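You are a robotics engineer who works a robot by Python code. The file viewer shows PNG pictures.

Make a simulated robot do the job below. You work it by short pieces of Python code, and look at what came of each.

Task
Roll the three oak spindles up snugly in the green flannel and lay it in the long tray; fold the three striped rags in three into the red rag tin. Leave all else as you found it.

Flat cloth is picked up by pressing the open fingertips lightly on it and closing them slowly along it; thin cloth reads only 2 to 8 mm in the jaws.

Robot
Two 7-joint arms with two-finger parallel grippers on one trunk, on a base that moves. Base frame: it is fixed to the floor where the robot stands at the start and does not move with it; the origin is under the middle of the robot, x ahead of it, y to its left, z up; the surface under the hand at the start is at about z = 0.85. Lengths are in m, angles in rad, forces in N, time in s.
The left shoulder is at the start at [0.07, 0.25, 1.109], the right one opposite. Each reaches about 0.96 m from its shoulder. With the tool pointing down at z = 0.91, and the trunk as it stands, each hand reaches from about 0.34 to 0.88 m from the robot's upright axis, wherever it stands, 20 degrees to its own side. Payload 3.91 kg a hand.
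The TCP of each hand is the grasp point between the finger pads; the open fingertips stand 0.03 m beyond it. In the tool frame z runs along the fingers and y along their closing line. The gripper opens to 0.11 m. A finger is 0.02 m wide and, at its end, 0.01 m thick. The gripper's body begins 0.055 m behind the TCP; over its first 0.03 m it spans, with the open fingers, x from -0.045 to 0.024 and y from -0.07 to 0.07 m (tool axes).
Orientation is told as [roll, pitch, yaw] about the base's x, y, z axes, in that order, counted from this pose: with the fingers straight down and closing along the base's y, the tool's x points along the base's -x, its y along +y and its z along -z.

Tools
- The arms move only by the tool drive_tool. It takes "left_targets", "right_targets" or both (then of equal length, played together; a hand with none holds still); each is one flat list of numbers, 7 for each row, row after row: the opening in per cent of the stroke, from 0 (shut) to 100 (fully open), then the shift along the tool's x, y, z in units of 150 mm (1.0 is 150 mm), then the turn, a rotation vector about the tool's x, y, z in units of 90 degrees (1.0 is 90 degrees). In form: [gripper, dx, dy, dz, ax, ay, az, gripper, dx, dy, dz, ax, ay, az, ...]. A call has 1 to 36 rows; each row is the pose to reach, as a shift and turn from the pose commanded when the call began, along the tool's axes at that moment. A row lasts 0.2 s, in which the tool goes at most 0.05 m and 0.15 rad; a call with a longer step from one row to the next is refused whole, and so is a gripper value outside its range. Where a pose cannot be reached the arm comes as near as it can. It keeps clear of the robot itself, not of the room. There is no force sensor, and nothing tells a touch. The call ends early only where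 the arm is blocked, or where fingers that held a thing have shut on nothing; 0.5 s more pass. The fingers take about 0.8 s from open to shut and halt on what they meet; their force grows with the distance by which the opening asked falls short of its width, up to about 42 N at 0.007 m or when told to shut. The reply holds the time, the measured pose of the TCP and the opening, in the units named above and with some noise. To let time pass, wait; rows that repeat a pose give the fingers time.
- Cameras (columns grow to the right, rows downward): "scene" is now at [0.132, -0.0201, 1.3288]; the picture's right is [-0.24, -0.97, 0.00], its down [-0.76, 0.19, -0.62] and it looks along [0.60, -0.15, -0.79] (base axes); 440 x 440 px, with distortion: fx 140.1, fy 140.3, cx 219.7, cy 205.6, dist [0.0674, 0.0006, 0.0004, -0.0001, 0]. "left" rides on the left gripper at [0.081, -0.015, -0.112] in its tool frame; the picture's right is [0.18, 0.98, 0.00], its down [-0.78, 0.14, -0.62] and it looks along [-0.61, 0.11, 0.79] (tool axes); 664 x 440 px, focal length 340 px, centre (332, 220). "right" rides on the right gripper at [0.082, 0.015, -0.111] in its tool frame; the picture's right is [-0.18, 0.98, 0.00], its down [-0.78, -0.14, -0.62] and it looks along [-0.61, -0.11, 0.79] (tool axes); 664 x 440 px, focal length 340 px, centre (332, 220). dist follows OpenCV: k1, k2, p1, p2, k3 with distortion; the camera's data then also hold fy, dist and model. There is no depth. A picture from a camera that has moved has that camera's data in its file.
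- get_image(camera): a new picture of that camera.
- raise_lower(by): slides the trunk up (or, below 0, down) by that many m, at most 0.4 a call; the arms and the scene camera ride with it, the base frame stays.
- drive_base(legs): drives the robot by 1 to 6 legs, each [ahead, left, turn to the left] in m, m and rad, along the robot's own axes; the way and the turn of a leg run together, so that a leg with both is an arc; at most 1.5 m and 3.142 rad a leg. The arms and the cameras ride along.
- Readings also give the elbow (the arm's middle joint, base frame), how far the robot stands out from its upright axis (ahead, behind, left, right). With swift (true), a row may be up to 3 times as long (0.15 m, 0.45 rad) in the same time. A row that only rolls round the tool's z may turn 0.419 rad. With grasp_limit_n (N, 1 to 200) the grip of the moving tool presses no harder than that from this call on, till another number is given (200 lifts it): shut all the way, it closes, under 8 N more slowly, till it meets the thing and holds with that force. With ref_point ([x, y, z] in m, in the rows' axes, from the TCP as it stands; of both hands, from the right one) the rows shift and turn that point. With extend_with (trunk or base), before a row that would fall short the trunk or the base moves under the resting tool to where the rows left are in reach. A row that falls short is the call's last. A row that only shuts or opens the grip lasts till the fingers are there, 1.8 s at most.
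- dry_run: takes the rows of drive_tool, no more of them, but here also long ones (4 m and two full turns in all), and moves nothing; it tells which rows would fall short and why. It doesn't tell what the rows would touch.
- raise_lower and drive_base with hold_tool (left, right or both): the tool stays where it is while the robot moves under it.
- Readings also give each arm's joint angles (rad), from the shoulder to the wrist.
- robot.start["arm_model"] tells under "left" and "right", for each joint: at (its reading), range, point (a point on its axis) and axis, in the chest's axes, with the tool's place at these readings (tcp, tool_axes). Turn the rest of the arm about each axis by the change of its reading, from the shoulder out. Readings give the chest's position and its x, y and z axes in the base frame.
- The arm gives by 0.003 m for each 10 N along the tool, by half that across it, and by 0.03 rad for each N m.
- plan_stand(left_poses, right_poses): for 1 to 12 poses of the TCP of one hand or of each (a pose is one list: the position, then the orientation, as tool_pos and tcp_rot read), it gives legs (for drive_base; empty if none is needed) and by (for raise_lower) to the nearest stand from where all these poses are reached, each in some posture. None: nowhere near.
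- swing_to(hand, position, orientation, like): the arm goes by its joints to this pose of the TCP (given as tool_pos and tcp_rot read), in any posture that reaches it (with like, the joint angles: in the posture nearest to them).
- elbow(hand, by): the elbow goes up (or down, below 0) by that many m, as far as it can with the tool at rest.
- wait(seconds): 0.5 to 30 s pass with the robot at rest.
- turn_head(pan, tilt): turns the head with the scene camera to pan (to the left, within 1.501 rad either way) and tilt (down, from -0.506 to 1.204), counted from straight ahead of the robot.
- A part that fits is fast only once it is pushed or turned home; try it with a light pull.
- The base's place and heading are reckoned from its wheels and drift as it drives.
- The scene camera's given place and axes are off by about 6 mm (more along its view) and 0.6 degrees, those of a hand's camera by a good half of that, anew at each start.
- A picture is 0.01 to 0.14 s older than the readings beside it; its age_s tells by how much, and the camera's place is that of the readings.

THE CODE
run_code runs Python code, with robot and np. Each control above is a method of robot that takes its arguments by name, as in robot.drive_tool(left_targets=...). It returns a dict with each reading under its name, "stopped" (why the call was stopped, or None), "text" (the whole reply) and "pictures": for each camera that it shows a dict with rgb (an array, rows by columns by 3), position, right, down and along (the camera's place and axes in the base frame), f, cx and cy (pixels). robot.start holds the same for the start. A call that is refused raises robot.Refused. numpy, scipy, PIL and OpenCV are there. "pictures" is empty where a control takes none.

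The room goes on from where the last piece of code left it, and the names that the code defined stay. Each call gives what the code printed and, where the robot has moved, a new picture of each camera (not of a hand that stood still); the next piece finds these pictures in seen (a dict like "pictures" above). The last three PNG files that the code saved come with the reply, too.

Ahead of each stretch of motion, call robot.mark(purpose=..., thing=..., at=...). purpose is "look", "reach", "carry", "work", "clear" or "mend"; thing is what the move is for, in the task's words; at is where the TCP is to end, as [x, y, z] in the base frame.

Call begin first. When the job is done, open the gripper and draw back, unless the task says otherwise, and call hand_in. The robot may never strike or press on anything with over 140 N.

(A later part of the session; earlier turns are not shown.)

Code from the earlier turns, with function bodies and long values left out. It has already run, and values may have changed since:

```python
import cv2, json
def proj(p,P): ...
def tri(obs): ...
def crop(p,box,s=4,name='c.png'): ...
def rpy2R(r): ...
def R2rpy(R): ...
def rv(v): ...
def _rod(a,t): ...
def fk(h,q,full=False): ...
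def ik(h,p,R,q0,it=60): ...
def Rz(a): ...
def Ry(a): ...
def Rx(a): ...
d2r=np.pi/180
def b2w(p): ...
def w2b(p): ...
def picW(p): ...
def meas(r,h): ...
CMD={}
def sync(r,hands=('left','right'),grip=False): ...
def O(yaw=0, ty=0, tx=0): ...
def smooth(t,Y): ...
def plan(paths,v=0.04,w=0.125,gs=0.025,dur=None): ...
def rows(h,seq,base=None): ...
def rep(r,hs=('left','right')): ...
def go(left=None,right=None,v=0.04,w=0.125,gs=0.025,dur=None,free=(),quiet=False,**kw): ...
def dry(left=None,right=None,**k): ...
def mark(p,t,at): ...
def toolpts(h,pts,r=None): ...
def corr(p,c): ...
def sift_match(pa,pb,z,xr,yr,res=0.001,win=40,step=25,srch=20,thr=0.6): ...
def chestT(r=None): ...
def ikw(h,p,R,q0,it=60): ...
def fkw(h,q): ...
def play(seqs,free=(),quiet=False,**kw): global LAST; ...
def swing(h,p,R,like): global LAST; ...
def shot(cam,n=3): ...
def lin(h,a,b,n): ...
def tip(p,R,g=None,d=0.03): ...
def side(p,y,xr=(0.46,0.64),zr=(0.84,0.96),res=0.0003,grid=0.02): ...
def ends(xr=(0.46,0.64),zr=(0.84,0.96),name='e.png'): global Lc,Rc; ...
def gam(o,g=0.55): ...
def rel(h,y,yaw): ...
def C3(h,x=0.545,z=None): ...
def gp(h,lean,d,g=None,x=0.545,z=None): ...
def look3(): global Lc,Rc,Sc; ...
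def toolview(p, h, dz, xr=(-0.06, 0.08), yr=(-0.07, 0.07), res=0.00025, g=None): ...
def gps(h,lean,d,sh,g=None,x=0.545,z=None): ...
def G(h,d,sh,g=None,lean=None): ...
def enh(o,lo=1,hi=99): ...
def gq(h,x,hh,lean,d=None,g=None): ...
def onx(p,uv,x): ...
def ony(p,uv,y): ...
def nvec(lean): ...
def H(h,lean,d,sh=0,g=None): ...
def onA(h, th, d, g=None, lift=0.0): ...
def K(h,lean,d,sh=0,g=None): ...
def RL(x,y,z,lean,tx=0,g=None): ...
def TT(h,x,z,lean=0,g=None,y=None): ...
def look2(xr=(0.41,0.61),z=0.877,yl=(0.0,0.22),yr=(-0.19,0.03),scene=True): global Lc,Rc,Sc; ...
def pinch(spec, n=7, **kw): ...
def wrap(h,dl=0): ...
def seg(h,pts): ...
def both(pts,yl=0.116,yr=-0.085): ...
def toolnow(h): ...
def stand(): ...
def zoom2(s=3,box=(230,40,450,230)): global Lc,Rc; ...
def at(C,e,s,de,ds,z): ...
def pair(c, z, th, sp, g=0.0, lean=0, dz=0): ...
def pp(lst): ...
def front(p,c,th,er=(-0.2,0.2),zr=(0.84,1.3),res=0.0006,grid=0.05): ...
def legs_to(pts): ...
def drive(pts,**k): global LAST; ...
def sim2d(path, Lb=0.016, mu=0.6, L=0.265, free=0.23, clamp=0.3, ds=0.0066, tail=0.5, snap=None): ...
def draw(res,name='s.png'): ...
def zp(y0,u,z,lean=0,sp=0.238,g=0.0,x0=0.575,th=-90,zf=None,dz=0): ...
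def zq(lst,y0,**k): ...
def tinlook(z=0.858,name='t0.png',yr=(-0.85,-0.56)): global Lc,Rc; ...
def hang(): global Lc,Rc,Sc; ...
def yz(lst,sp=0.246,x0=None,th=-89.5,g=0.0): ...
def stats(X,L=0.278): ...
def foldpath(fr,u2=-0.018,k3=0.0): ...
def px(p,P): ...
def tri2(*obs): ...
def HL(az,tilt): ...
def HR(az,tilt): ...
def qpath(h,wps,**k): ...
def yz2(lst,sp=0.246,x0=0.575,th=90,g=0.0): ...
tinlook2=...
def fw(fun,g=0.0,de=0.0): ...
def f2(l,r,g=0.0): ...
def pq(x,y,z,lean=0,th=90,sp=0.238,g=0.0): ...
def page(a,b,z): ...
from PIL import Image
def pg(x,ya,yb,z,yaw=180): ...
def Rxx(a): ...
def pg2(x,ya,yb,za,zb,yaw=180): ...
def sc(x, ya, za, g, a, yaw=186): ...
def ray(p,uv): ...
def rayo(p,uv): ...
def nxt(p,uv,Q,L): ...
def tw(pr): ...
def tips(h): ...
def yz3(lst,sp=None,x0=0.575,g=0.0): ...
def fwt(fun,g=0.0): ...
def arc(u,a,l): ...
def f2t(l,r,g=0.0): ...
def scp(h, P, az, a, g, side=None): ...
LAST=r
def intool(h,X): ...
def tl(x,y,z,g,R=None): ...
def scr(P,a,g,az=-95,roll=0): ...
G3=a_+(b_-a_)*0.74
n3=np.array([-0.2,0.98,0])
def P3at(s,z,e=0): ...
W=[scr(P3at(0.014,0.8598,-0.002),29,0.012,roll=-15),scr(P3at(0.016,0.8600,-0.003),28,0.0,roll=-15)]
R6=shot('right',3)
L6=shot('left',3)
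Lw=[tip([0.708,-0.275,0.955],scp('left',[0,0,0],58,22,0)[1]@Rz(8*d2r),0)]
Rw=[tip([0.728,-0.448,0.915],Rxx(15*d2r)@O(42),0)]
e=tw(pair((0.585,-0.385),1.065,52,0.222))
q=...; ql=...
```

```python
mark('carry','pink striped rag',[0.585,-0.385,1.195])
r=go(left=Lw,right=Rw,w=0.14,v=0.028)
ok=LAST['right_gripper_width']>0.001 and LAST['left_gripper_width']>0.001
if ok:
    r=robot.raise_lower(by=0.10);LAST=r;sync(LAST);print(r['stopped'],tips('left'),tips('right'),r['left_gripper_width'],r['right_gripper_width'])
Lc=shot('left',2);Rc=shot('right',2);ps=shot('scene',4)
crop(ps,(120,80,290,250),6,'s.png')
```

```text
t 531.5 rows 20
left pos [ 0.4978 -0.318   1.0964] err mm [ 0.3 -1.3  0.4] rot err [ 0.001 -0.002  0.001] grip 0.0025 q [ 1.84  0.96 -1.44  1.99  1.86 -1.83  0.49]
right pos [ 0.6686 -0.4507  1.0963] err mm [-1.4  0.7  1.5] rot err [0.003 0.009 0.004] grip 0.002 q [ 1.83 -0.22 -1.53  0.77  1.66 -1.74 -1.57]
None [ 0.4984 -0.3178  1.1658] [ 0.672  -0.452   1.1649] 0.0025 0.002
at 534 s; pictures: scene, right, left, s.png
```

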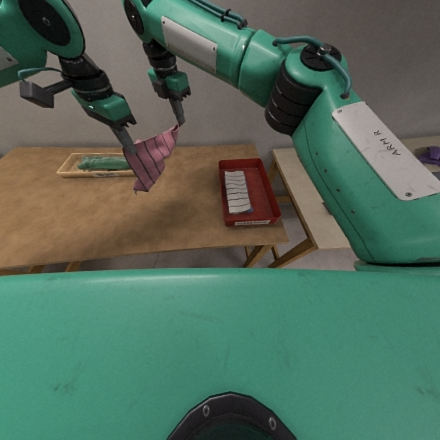

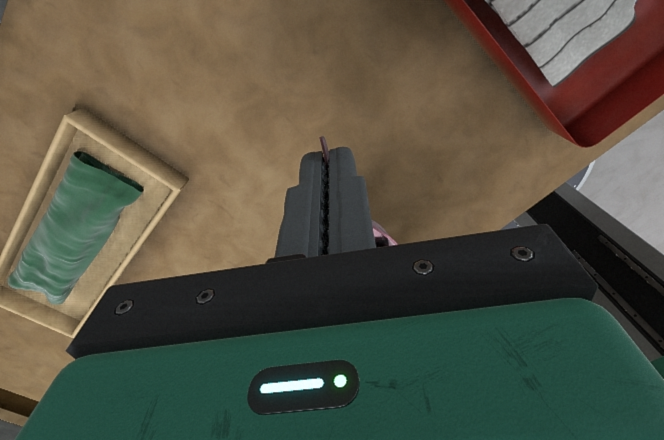

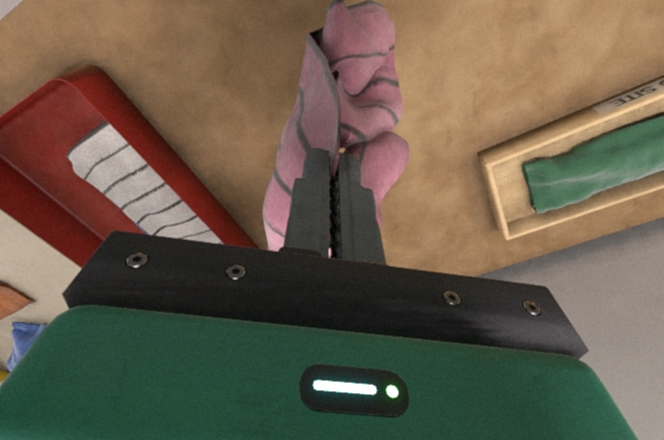

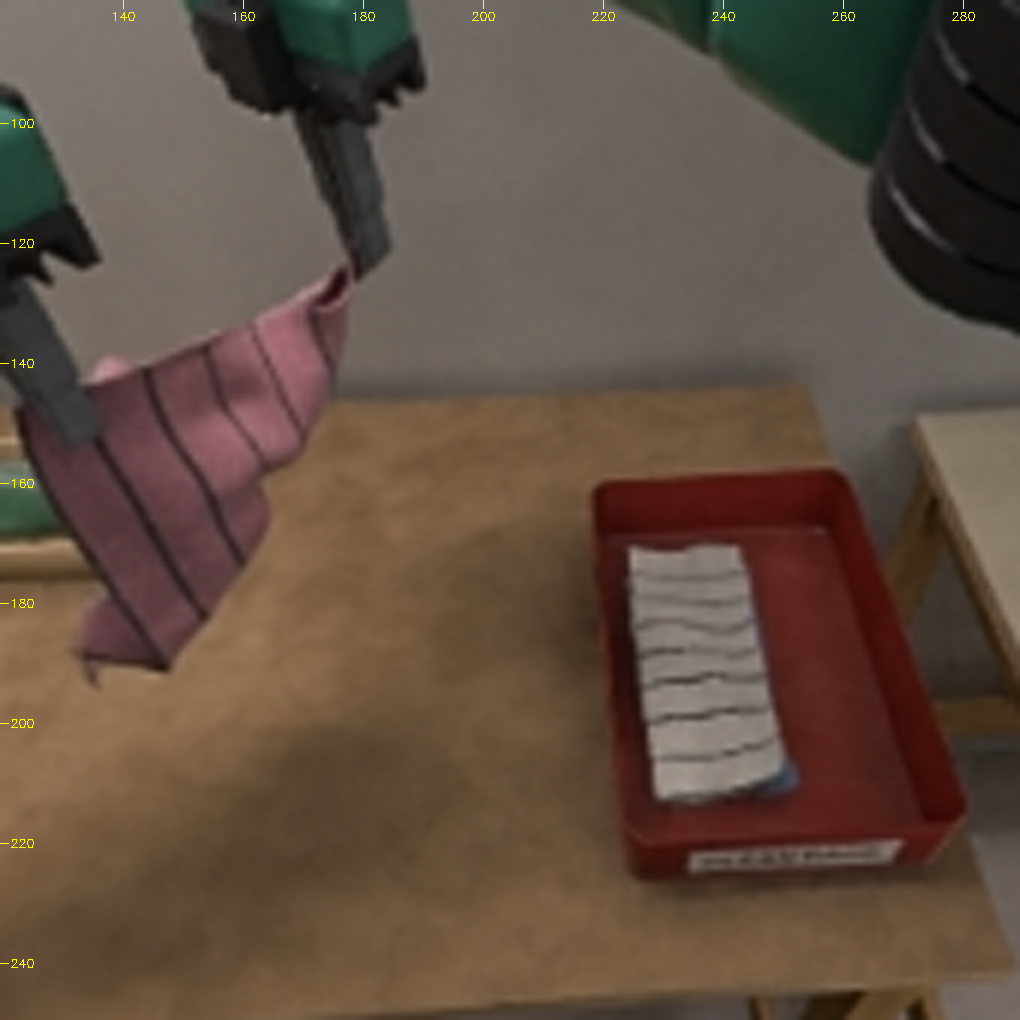

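```python
Lc=shot('left',4)
Image.fromarray(gam(crop(Lc,(240,0,440,260),4,None),0.8)).save('a.png')
Image.fromarray(gam(crop(Lc,(300,120,400,220),10,None),0.7)).save('b.png')
Image.fromarray(gam(crop(Rc,(280,110,420,260),6,None),0.7)).save('c.png')
```

```text
at 534 s; pictures: a.png, b.png, c.png
```

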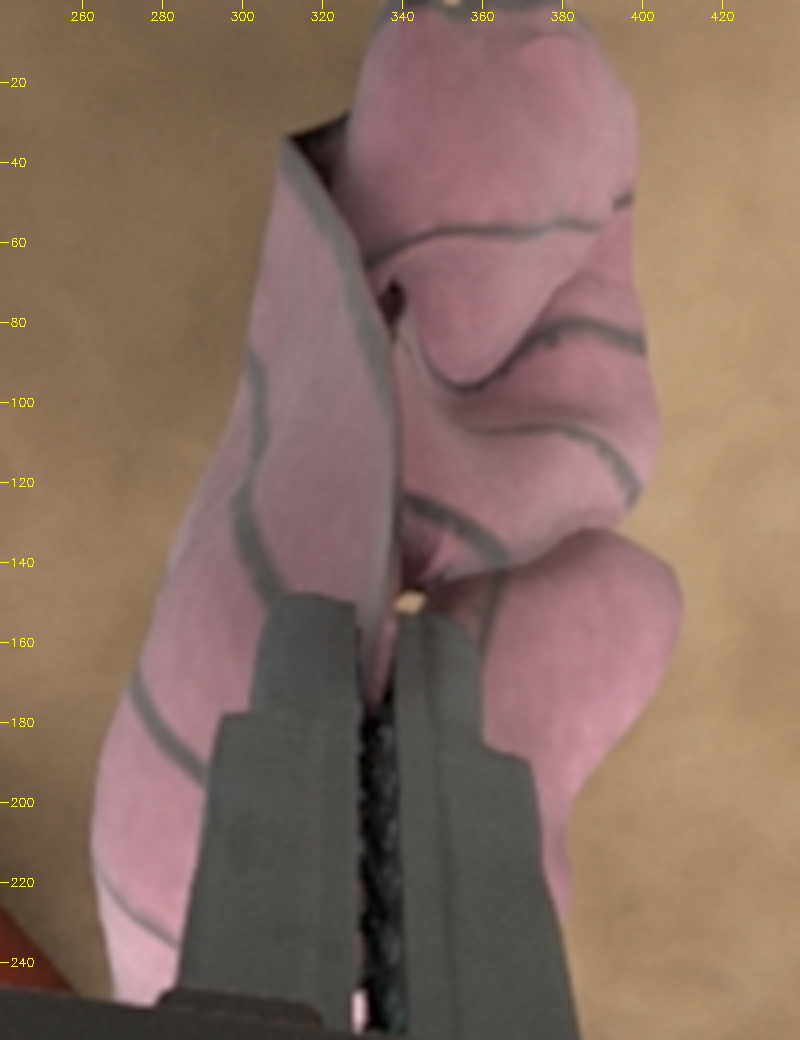

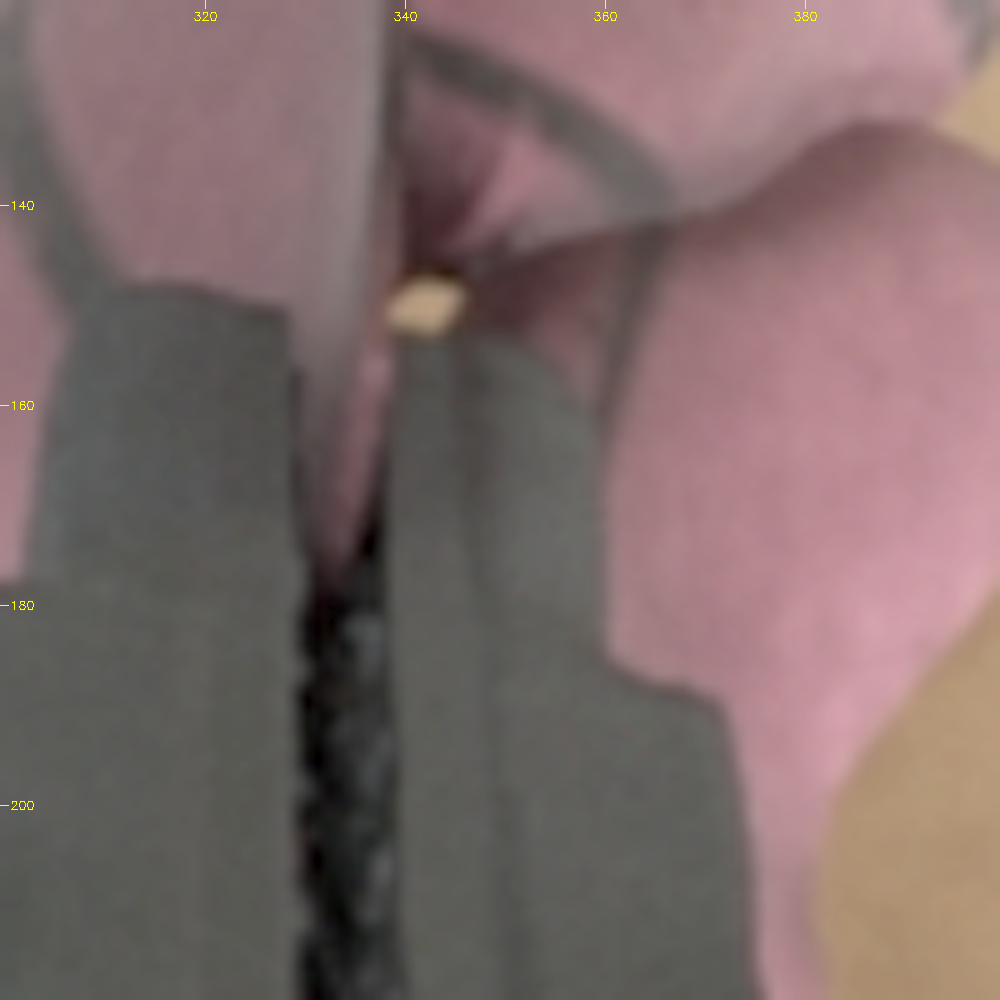

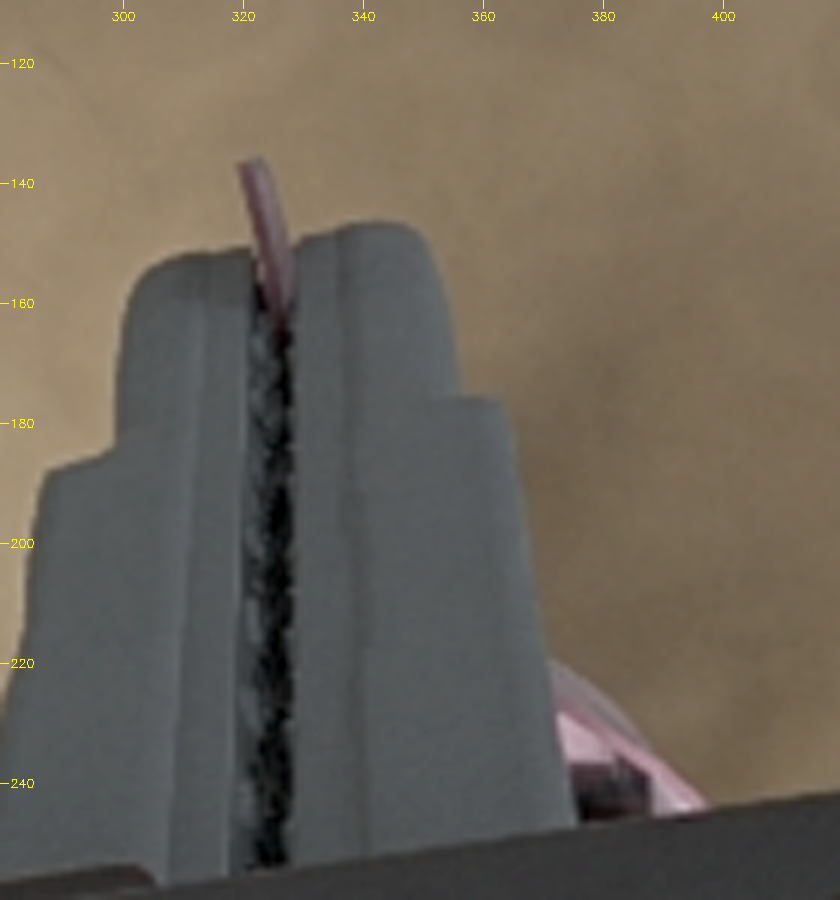

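```python
ps=shot('scene',8)
o=crop(ps,(115,110,195,205),12,None)
for uv,col in (((405,150),(255,255,0)),((388,135),(0,255,255)),((362,145),(0,255,0)),((398,125),(255,128,0)),((311,35),(255,255,255))):
    oo,d=rayo(Lc,uv)
    for t in np.arange(0.14,0.36,0.02):
        X=oo+d*t;q=proj(ps,X[None])[0];c=(int((q[0]-115+0.5)*12),int((q[1]-110+0.5)*12));cv2.circle(o,c,3,col,-1)
        if uv==(405,150): cv2.putText(o,'%.2f'%t,(c[0]+4,c[1]-4),0,0.4,col,1);print(round(t,2),intool('left',X),X.round(3))
Image.fromarray(o).save('s.png')
```

```text
0.14 [ 0.0269  0.0256 -0.0208] [ 0.493 -0.281  1.187]
0.16 [ 0.019   0.0313 -0.0033] [ 0.503 -0.281  1.169]
0.18 [0.0111 0.0371 0.0141] [ 0.512 -0.282  1.152]
0.2 [0.0033 0.0428 0.0316] [ 0.522 -0.282  1.134]
0.22 [-0.0046  0.0486  0.0491] [ 0.532 -0.282  1.117]
0.24 [-0.0124  0.0543  0.0665] [ 0.542 -0.283  1.099]
0.26 [-0.0203  0.0601  0.084 ] [ 0.551 -0.283  1.082]
0.28 [-0.0282  0.0658  0.1015] [ 0.561 -0.283  1.064]
0.3 [-0.036   0.0716  0.1189] [ 0.571 -0.284  1.047]
0.32 [-0.0439  0.0773  0.1364] [ 0.581 -0.284  1.029]
0.34 [-0.0517  0.0831  0.1539] [ 0.59  -0.284  1.012]
at 534 s; pictures: s.png
```

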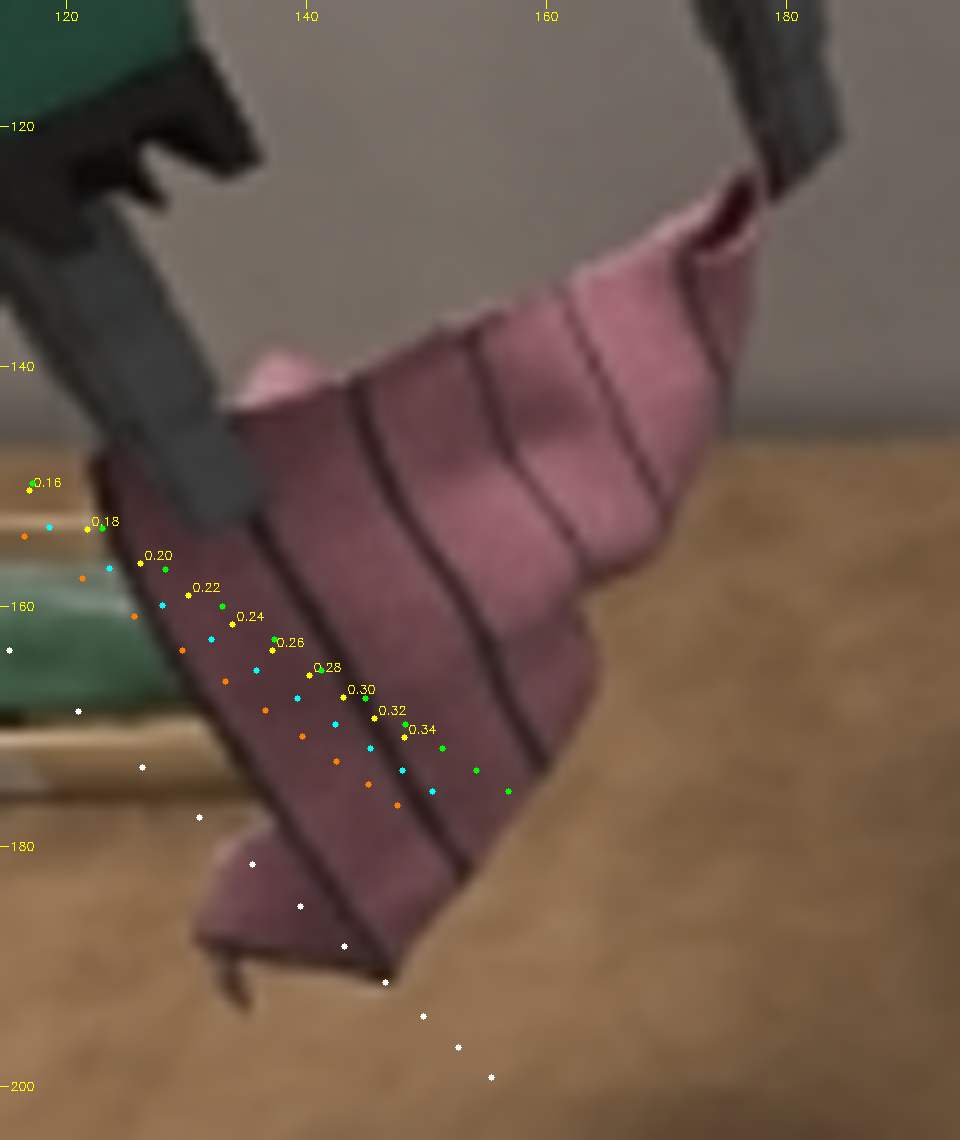

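```python
o=gam(crop(ps,(125,110,190,165),18,None),0.8)
A_=tips('left')+[0,0,0.018];B_=tips('right')+[0,0,0.010];Ln=np.linalg.norm(B_-A_)
for s in np.arange(0.014,Ln,0.034):
    q=proj(ps,(A_+(B_-A_)*s/Ln)[None])[0];cv2.circle(o,(int((q[0]-125+0.5)*18),int((q[1]-110+0.5)*18)),4,(255,255,0),-1)
for X in (tips('left'),tips('right')):
    q=proj(ps,X[None])[0];cv2.circle(o,(int((q[0]-125+0.5)*18),int((q[1]-110+0.5)*18)),4,(0,255,0),-1)
Image.fromarray(o).save('s.png')
Rc=shot('right',5);Image.fromarray(gam(crop(Rc,(340,200,420,260),12,None),0.6)).save('c.png')
```

```text
at 534 s; pictures: s.png, c.png
```

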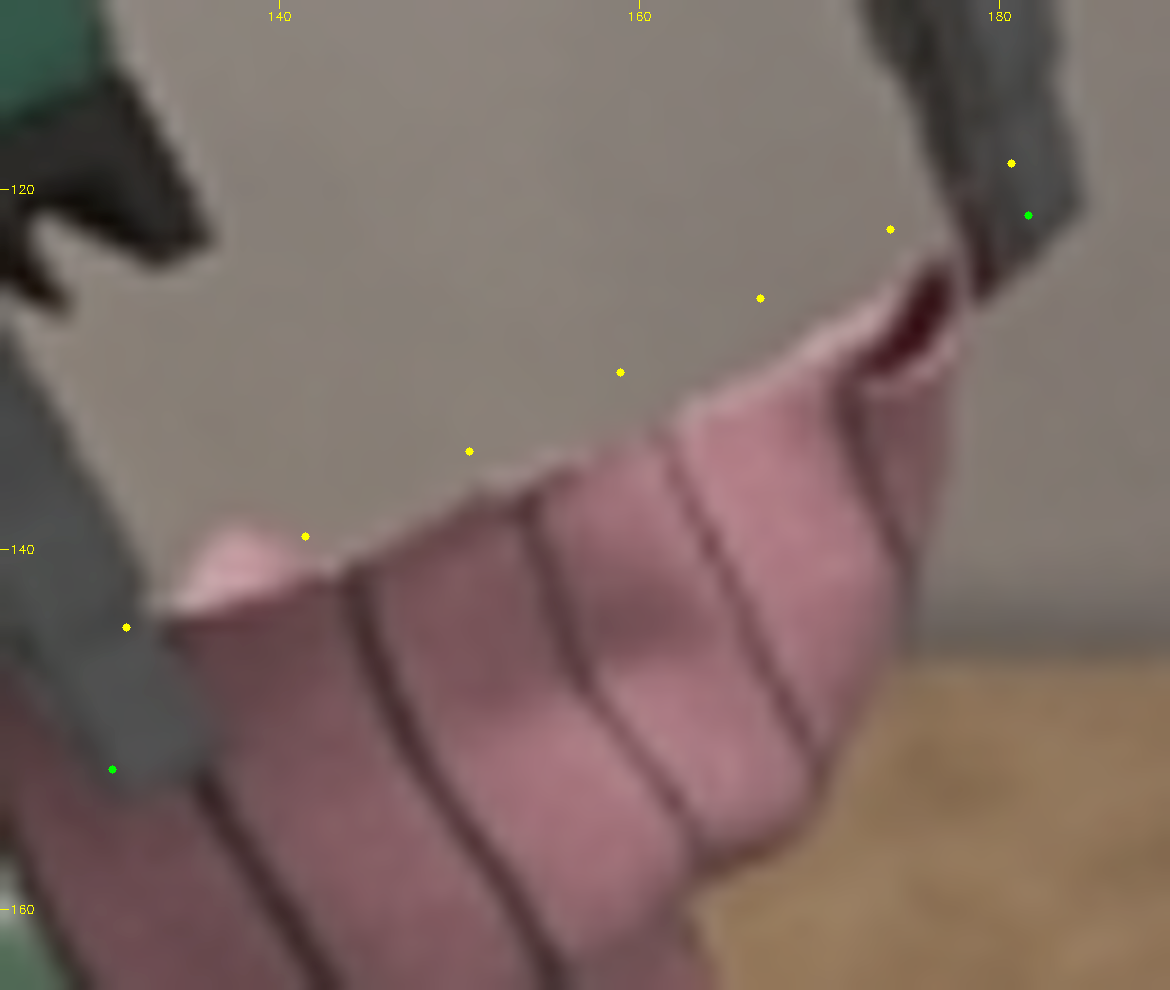

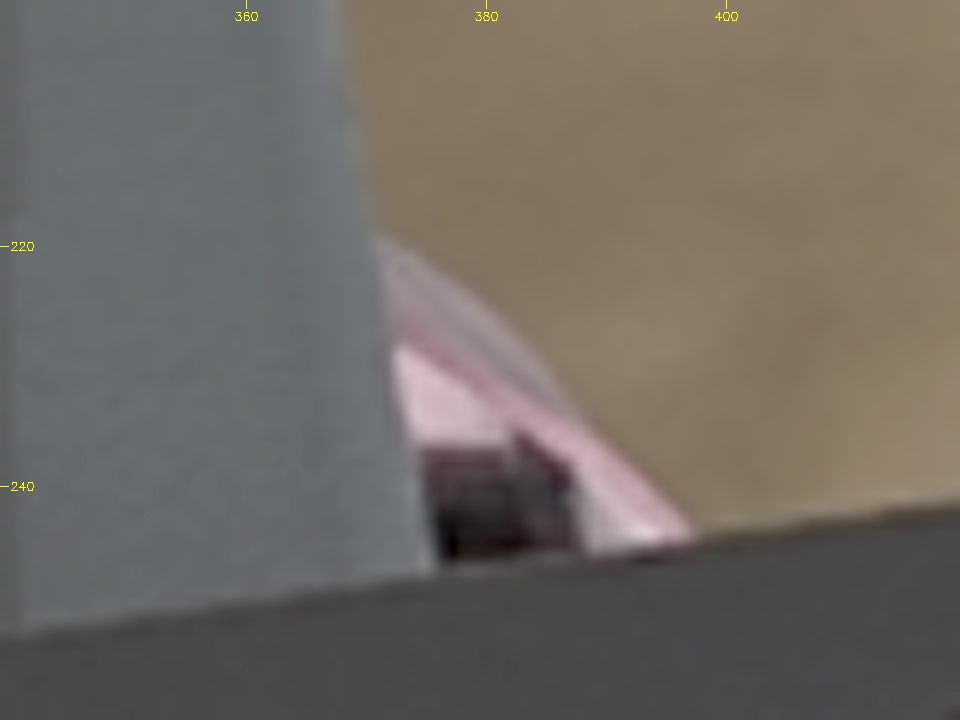

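```python
u=tips('left')-tips('right');u[2]=0;u/=np.linalg.norm(u)
p,R,g=CMD['left']
mark('mend','pink striped rag',list(p+u*0.012))
r=go(left=[(p+u*0.012,R,0.0)],v=0.003,grasp_limit_n=3)
Lc=shot('left',3);ps=shot('scene',5)
crop(ps,(110,100,210,215),9,'s.png')
Image.fromarray(gam(crop(Lc,(240,0,440,260),4,None),0.8)).save('a.png')
```

```text
t 536.1 rows 4
left pos [ 0.4882 -0.3093  1.1958] err mm [-0.8  1.2  0. ] rot err [0. 0. 0.] grip 0.0024 q [ 1.84  0.99 -1.43  2.02  1.87 -1.83  0.49]
at 537 s; pictures: scene, left, s.png, a.png
```

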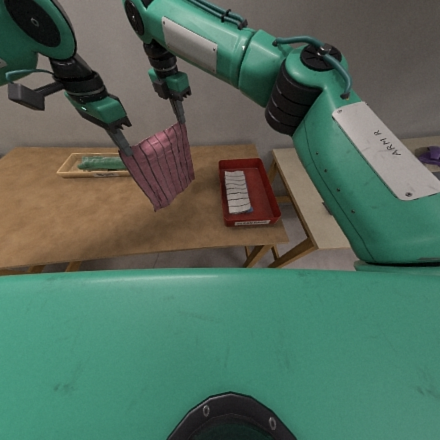

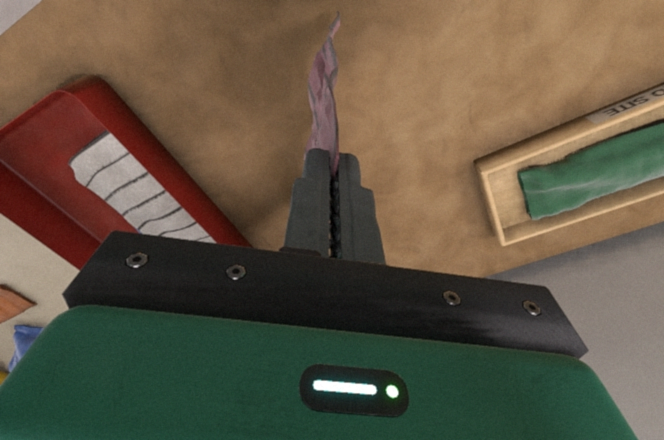

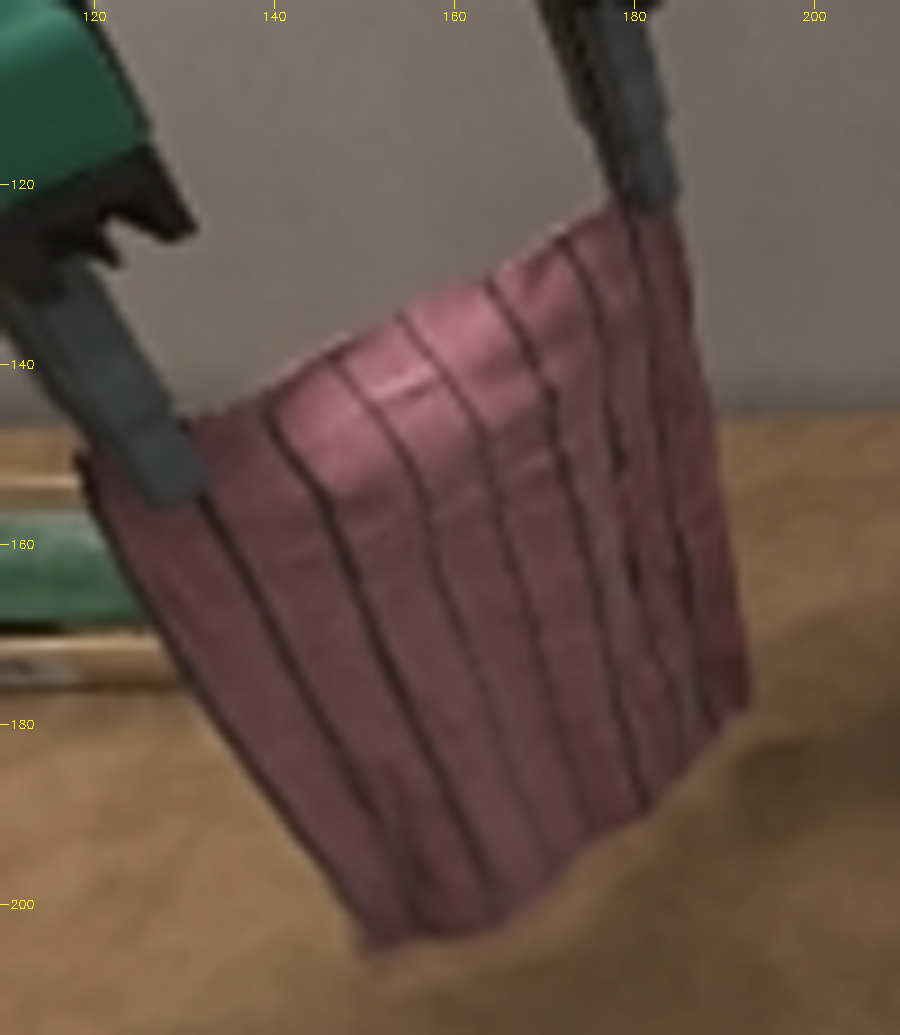

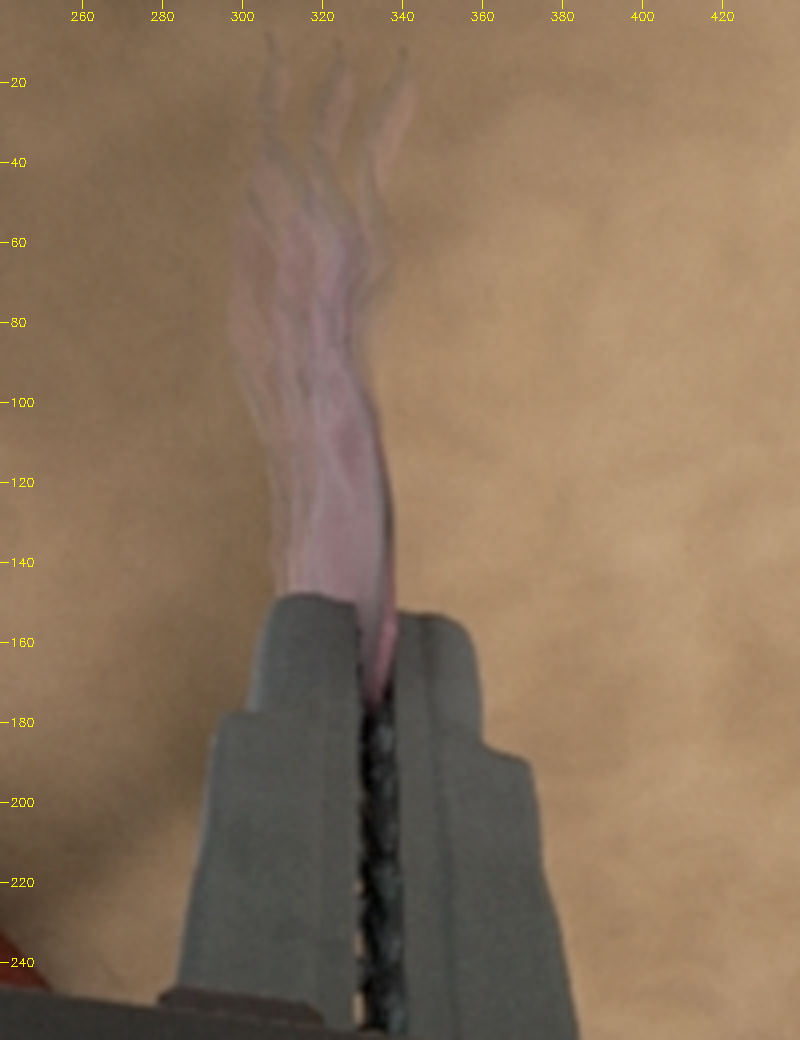

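```python
SP=0.234
def yz4(lst,sp=None,x0=0.578,g=0.0): return pp([tw(pair((x0,y),z,90,sp or SP,g,-l,dz=-0.004)) for y,z,l in lst])
mark('carry','pink striped rag',[0.578,-0.545,1.175])
e=tw(pair((0.578,-0.455),1.168,74,0.233,dz=-0.003));B=yz4([(-0.54,1.148,0)])
r=dry(left=[e[0]]+B['left'],right=[e[1]]+B['right'])
r=go(left=[e[0]]+B['left'],right=[e[1]]+B['right'],v=0.022,grasp_limit_n=30)
tinlook2(0.885,yr=(-0.80,-0.50))
```

```text
7 rows; every row is in reach
t 539.7 rows 11
left pos [ 0.4603 -0.5386  1.175 ] err mm [-0.7  1.4  0. ] rot err [ 0.004  0.003 -0.002] grip 0.002 q [ 1.89  0.44 -1.53  1.92  1.9  -1.64  1.56]
right pos [ 0.6912 -0.5412  1.1815] err mm [-0.7 -1.2 -0.3] rot err [-0.003 -0.007 -0.008] grip 0.002 q [ 1.79  0.03 -1.52  1.    1.64 -1.67 -2.22]
at 540 s; pictures: scene, right, left, t0.png
```

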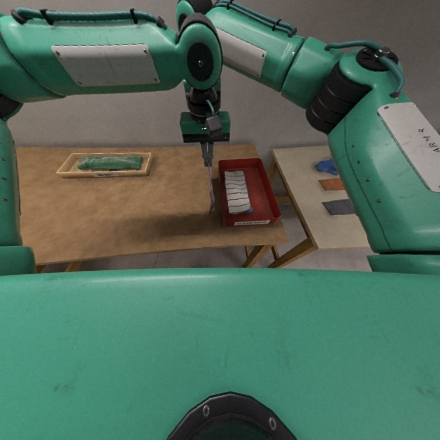

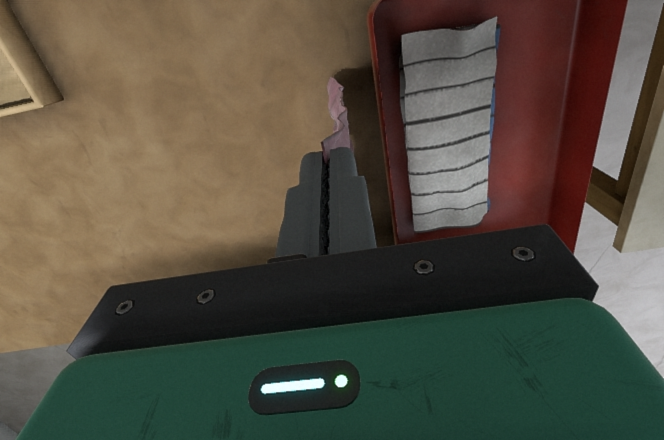

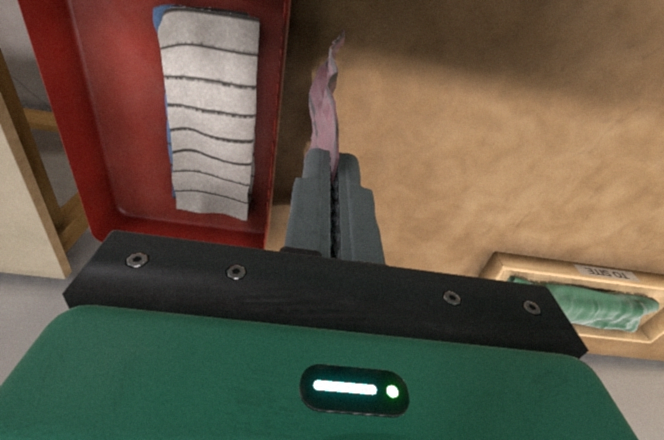

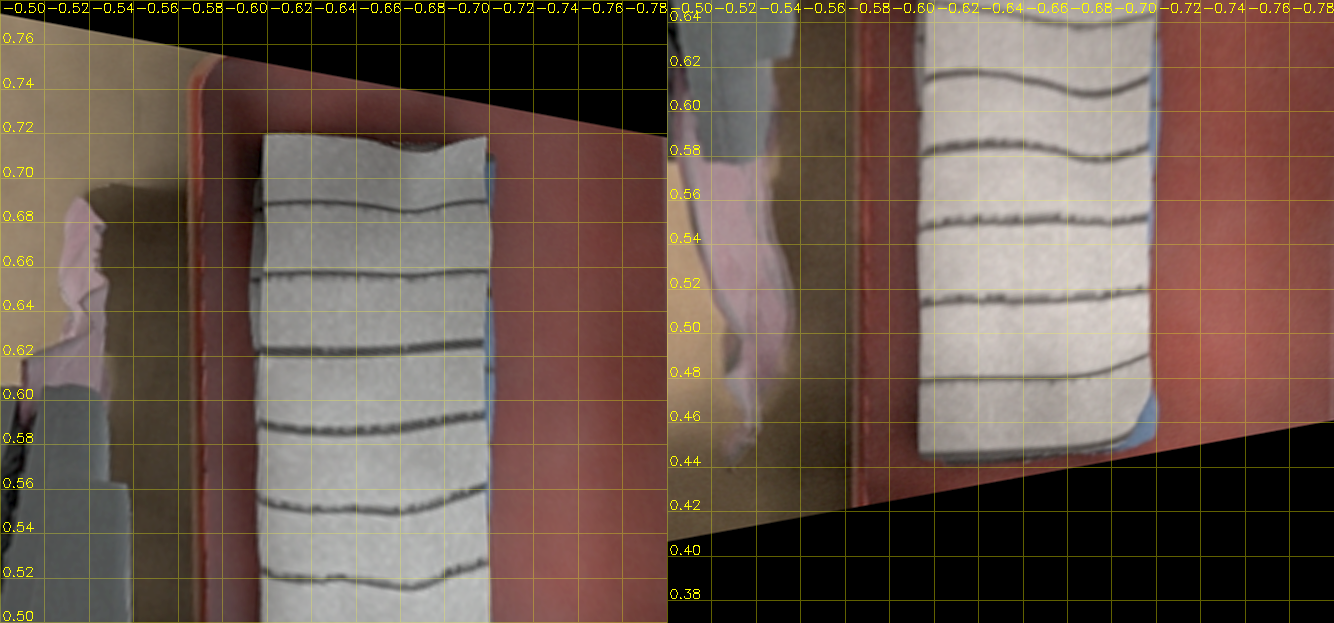

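```python
C=yz4([(-0.60,1.113,2),(-0.69,1.07,6),(-0.755,1.018,8)],x0=0.582)
r=go(**C,v=0.02)
tinlook2(0.90,yr=(-0.82,-0.52),name='t1.png')
C=yz4([(-0.80,0.990,8),(-0.824,0.976,6)],x0=0.583)
r=go(**C,v=0.012)
tinlook2(0.875,yr=(-0.85,-0.55))
```

```text
t 545.3 rows 13
left pos [ 0.4647 -0.7599  1.0432] err mm [-0.3 -0.7 -1.5] rot err [ 0.001 -0.002  0.002] grip 0.0021 q [ 1.73 -0.18 -1.71  1.38  1.76 -1.58  1.61]
right pos [ 0.6951 -0.7633  1.0513] err mm [-0.8 -4.1 -0.2] rot err [-0.001 -0.008 -0.007] grip 0.002 q [ 1.58  0.55 -1.52  1.33  1.59 -1.44 -2.41]
t 547.5 rows 7
left pos [ 0.4659 -0.8286  1.001 ] err mm [-0.1 -1.5 -1.8] rot err [ 0.01  -0.002  0.003] grip 0.0021 q [ 1.64 -0.35 -1.74  1.14  1.7  -1.54  1.54]
right pos [ 0.6961 -0.8318  1.0093] err mm [-0.7 -4.7 -0.4] rot err [ 0.003 -0.006 -0.005] grip 0.002 q [ 1.53  0.64 -1.55  1.32  1.56 -1.4  -2.52]
at 548 s; pictures: scene, right, left, t1.png, t0.png
```

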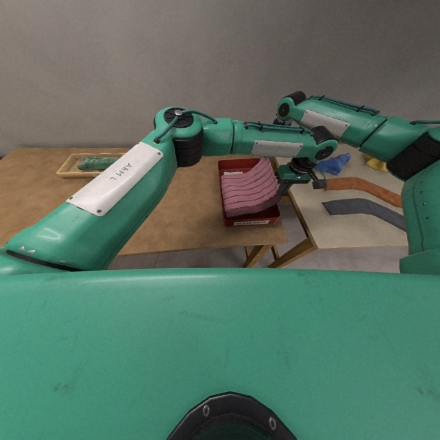

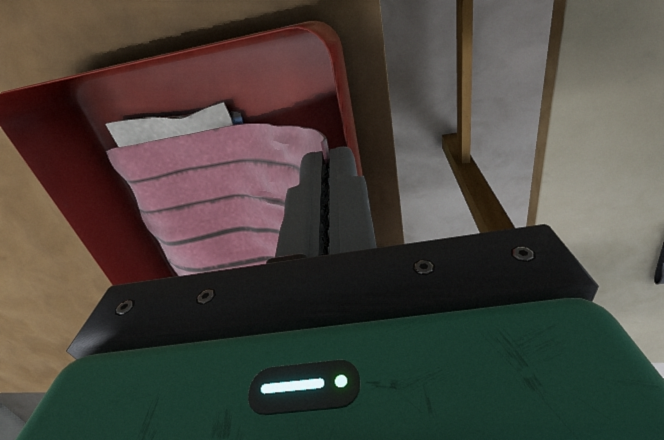

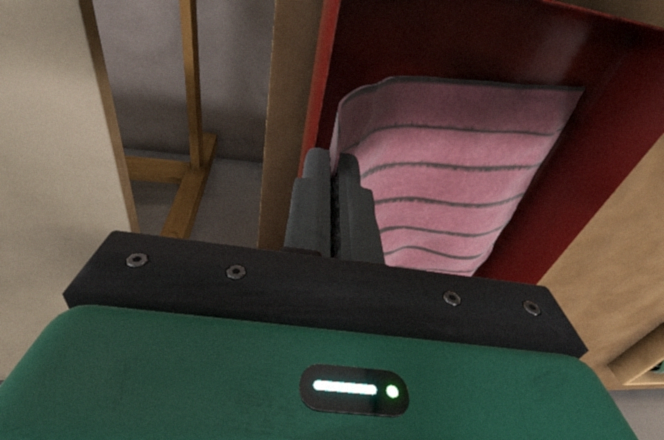

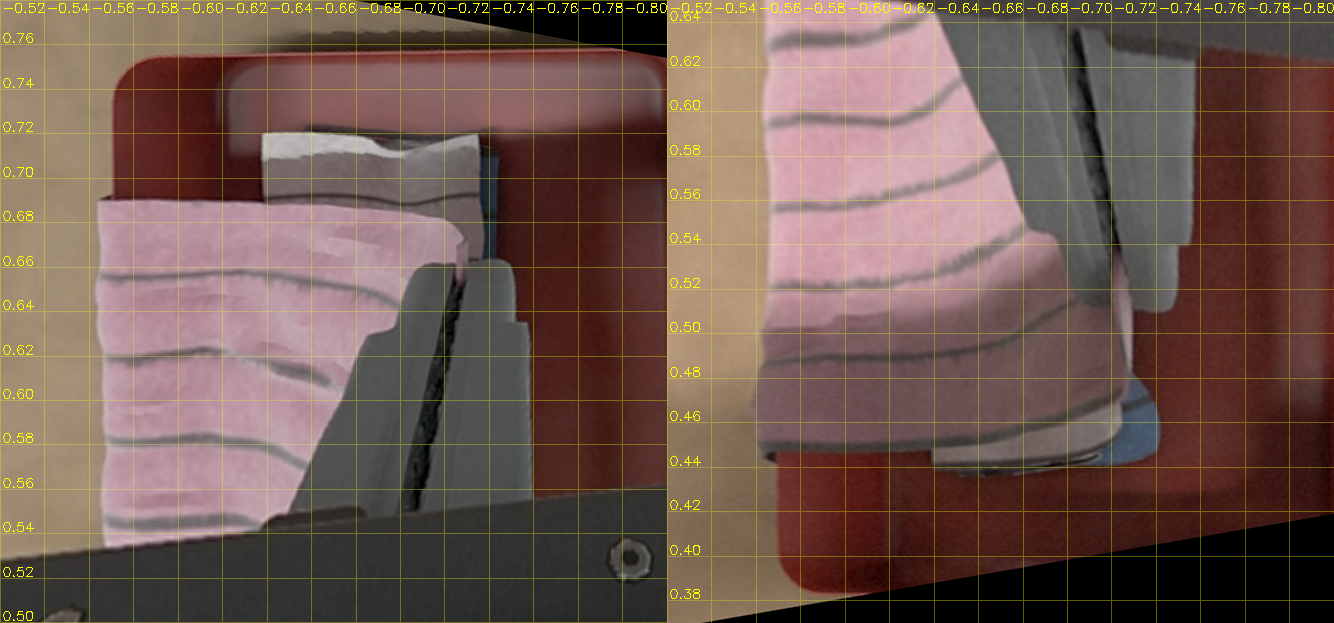

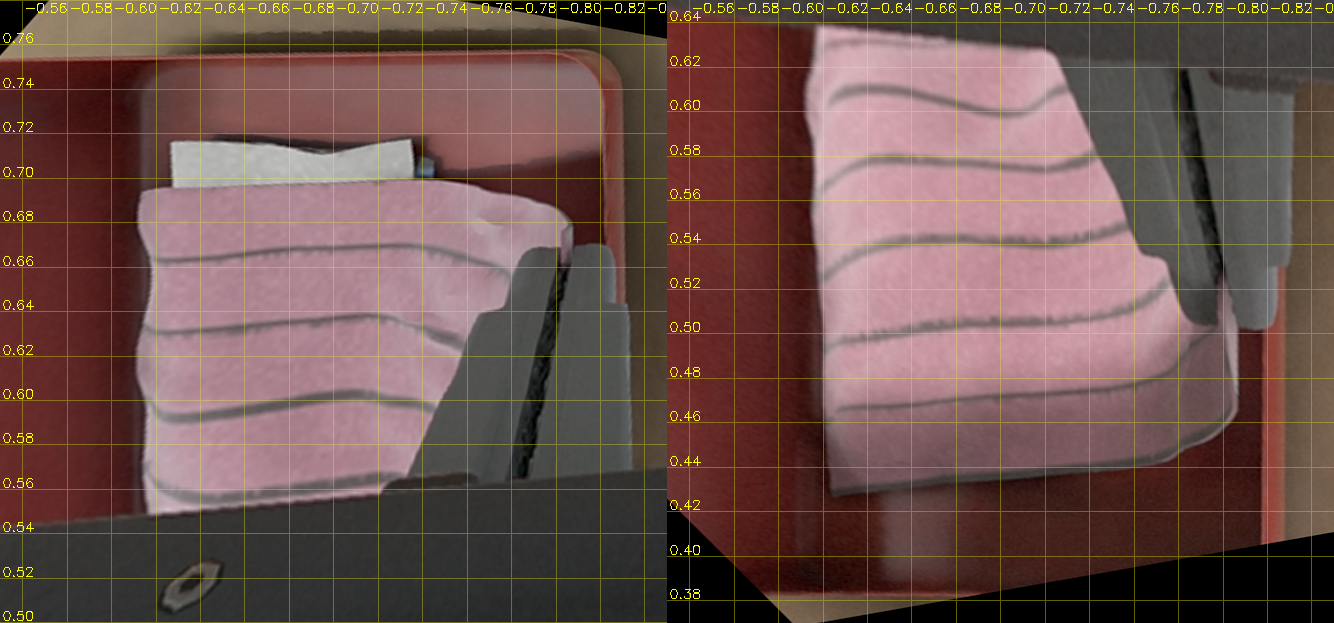

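```python
C=yz4([(-0.838,0.994,0)],x0=0.586)
r=go(**C,v=0.008)
tinlook2(0.880,yr=(-0.85,-0.55))
ps=shot('scene',5);crop(ps,(205,140,305,240),9,'s.png')
```

```text
t 548.8 rows 3
left pos [ 0.468  -0.8382  1.0191] err mm [-1.  -0.2 -1.9] rot err [ 0.005 -0.003  0.002] grip 0.0021 q [ 1.66 -0.31 -1.7   1.18  1.7  -1.46  1.55]
right pos [ 0.6987 -0.8417  1.028 ] err mm [-1.1 -3.7  0.2] rot err [-0.    -0.005 -0.005] grip 0.002 q [ 1.58  0.62 -1.58  1.31  1.51 -1.48 -2.51]
at 549 s; pictures: scene, right, left, t0.png, s.png
```

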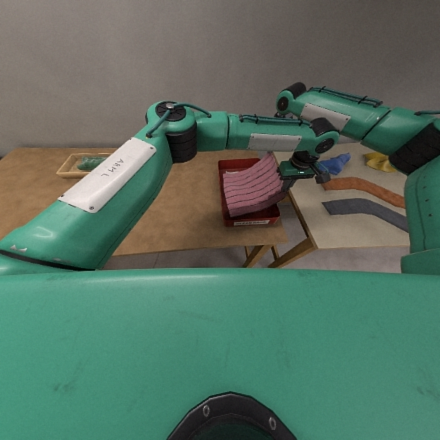

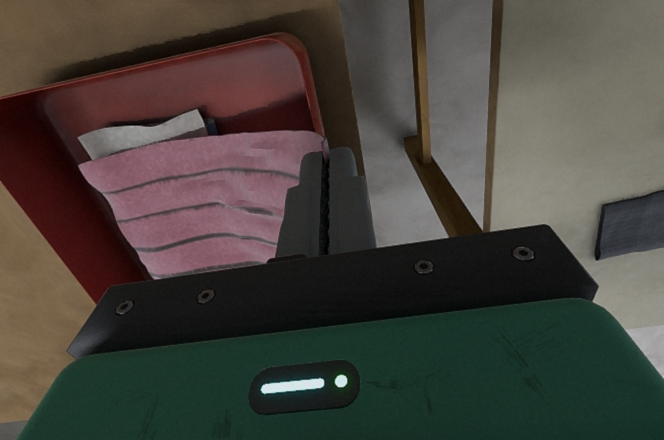

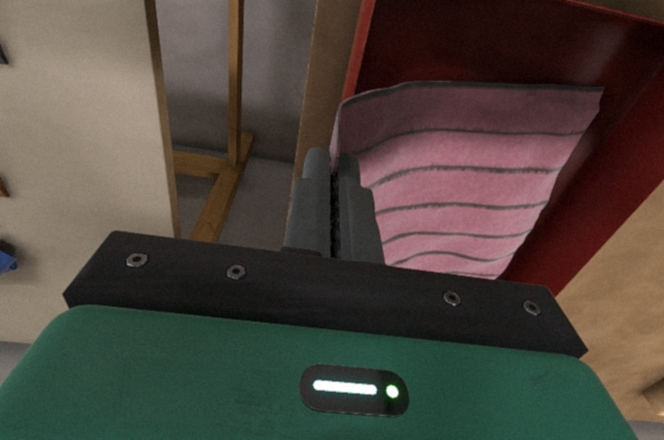

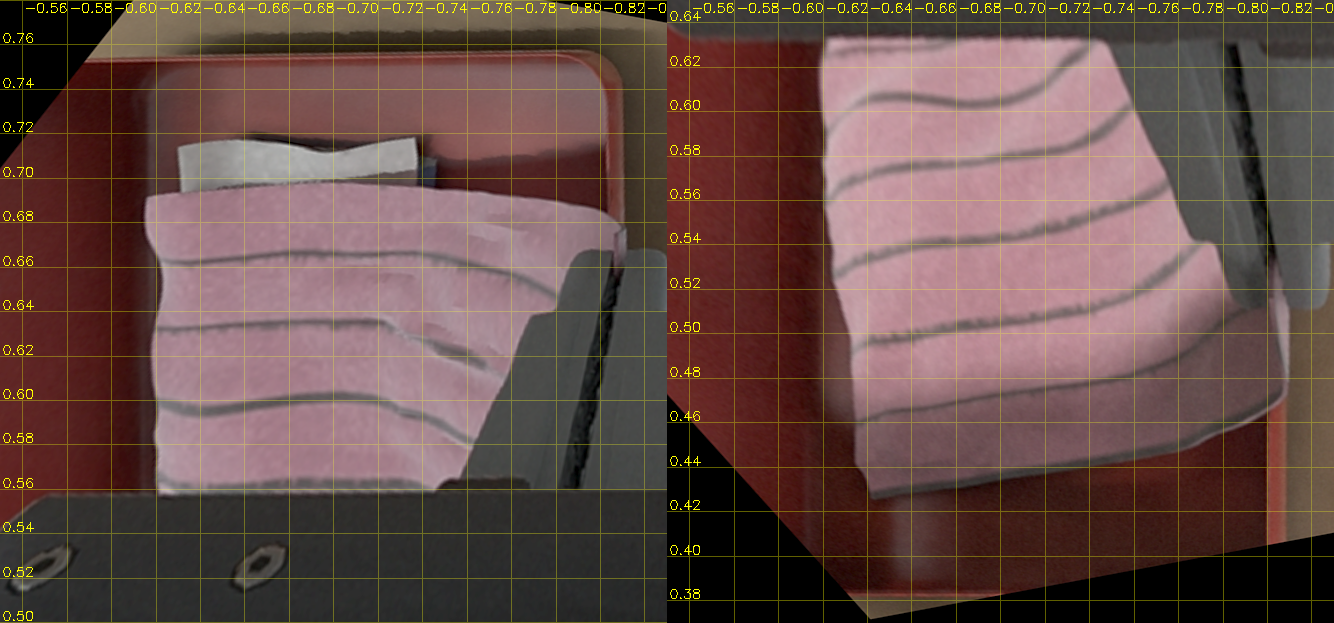

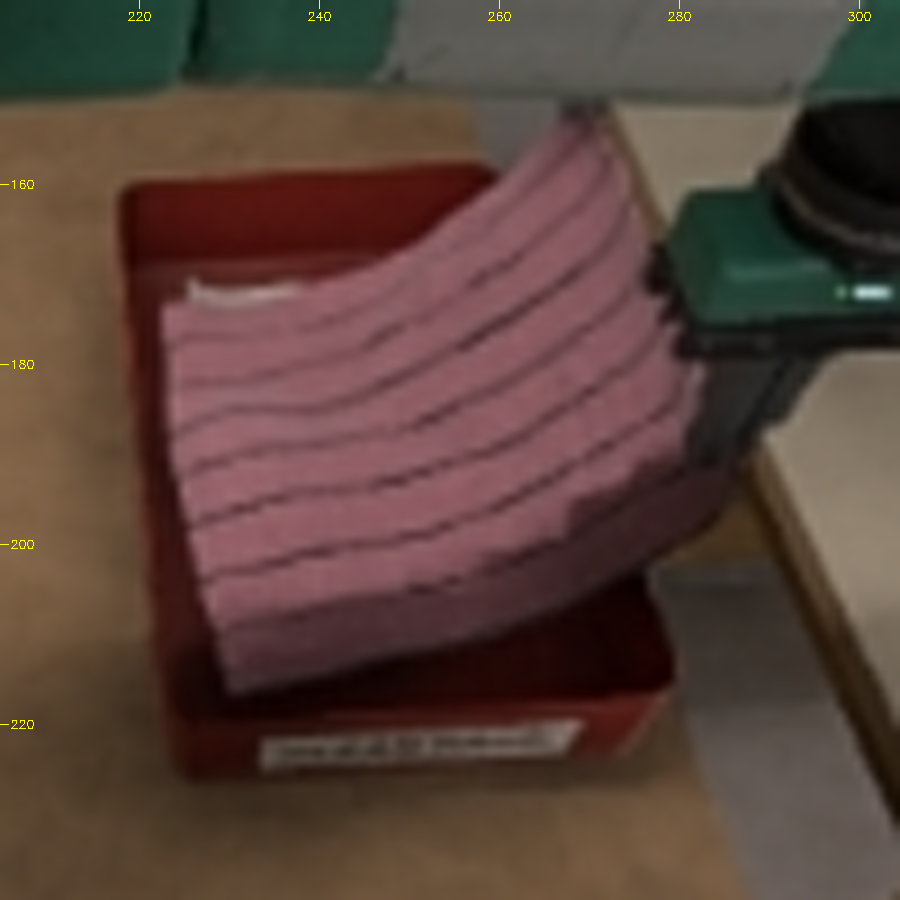

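```python
C=yz4([(-0.846,1.008,0)],x0=0.586)
r=go(**C,v=0.008)
tinlook2(0.872,yr=(-0.85,-0.55))
```

```text
t 550.1 rows 3
left pos [ 0.469  -0.8464  1.0331] err mm [ 0.  -0.4 -1.9] rot err [ 0.005 -0.002  0.003] grip 0.0021 q [ 1.67 -0.34 -1.68  1.14  1.71 -1.48  1.54]
right pos [ 0.6992 -0.8501  1.0415] err mm [-0.7 -4.1 -0.3] rot err [-0.002 -0.007 -0.004] grip 0.002 q [ 1.59  0.63 -1.57  1.3   1.52 -1.49 -2.53]
at 550 s; pictures: scene, right, left, t0.png
```

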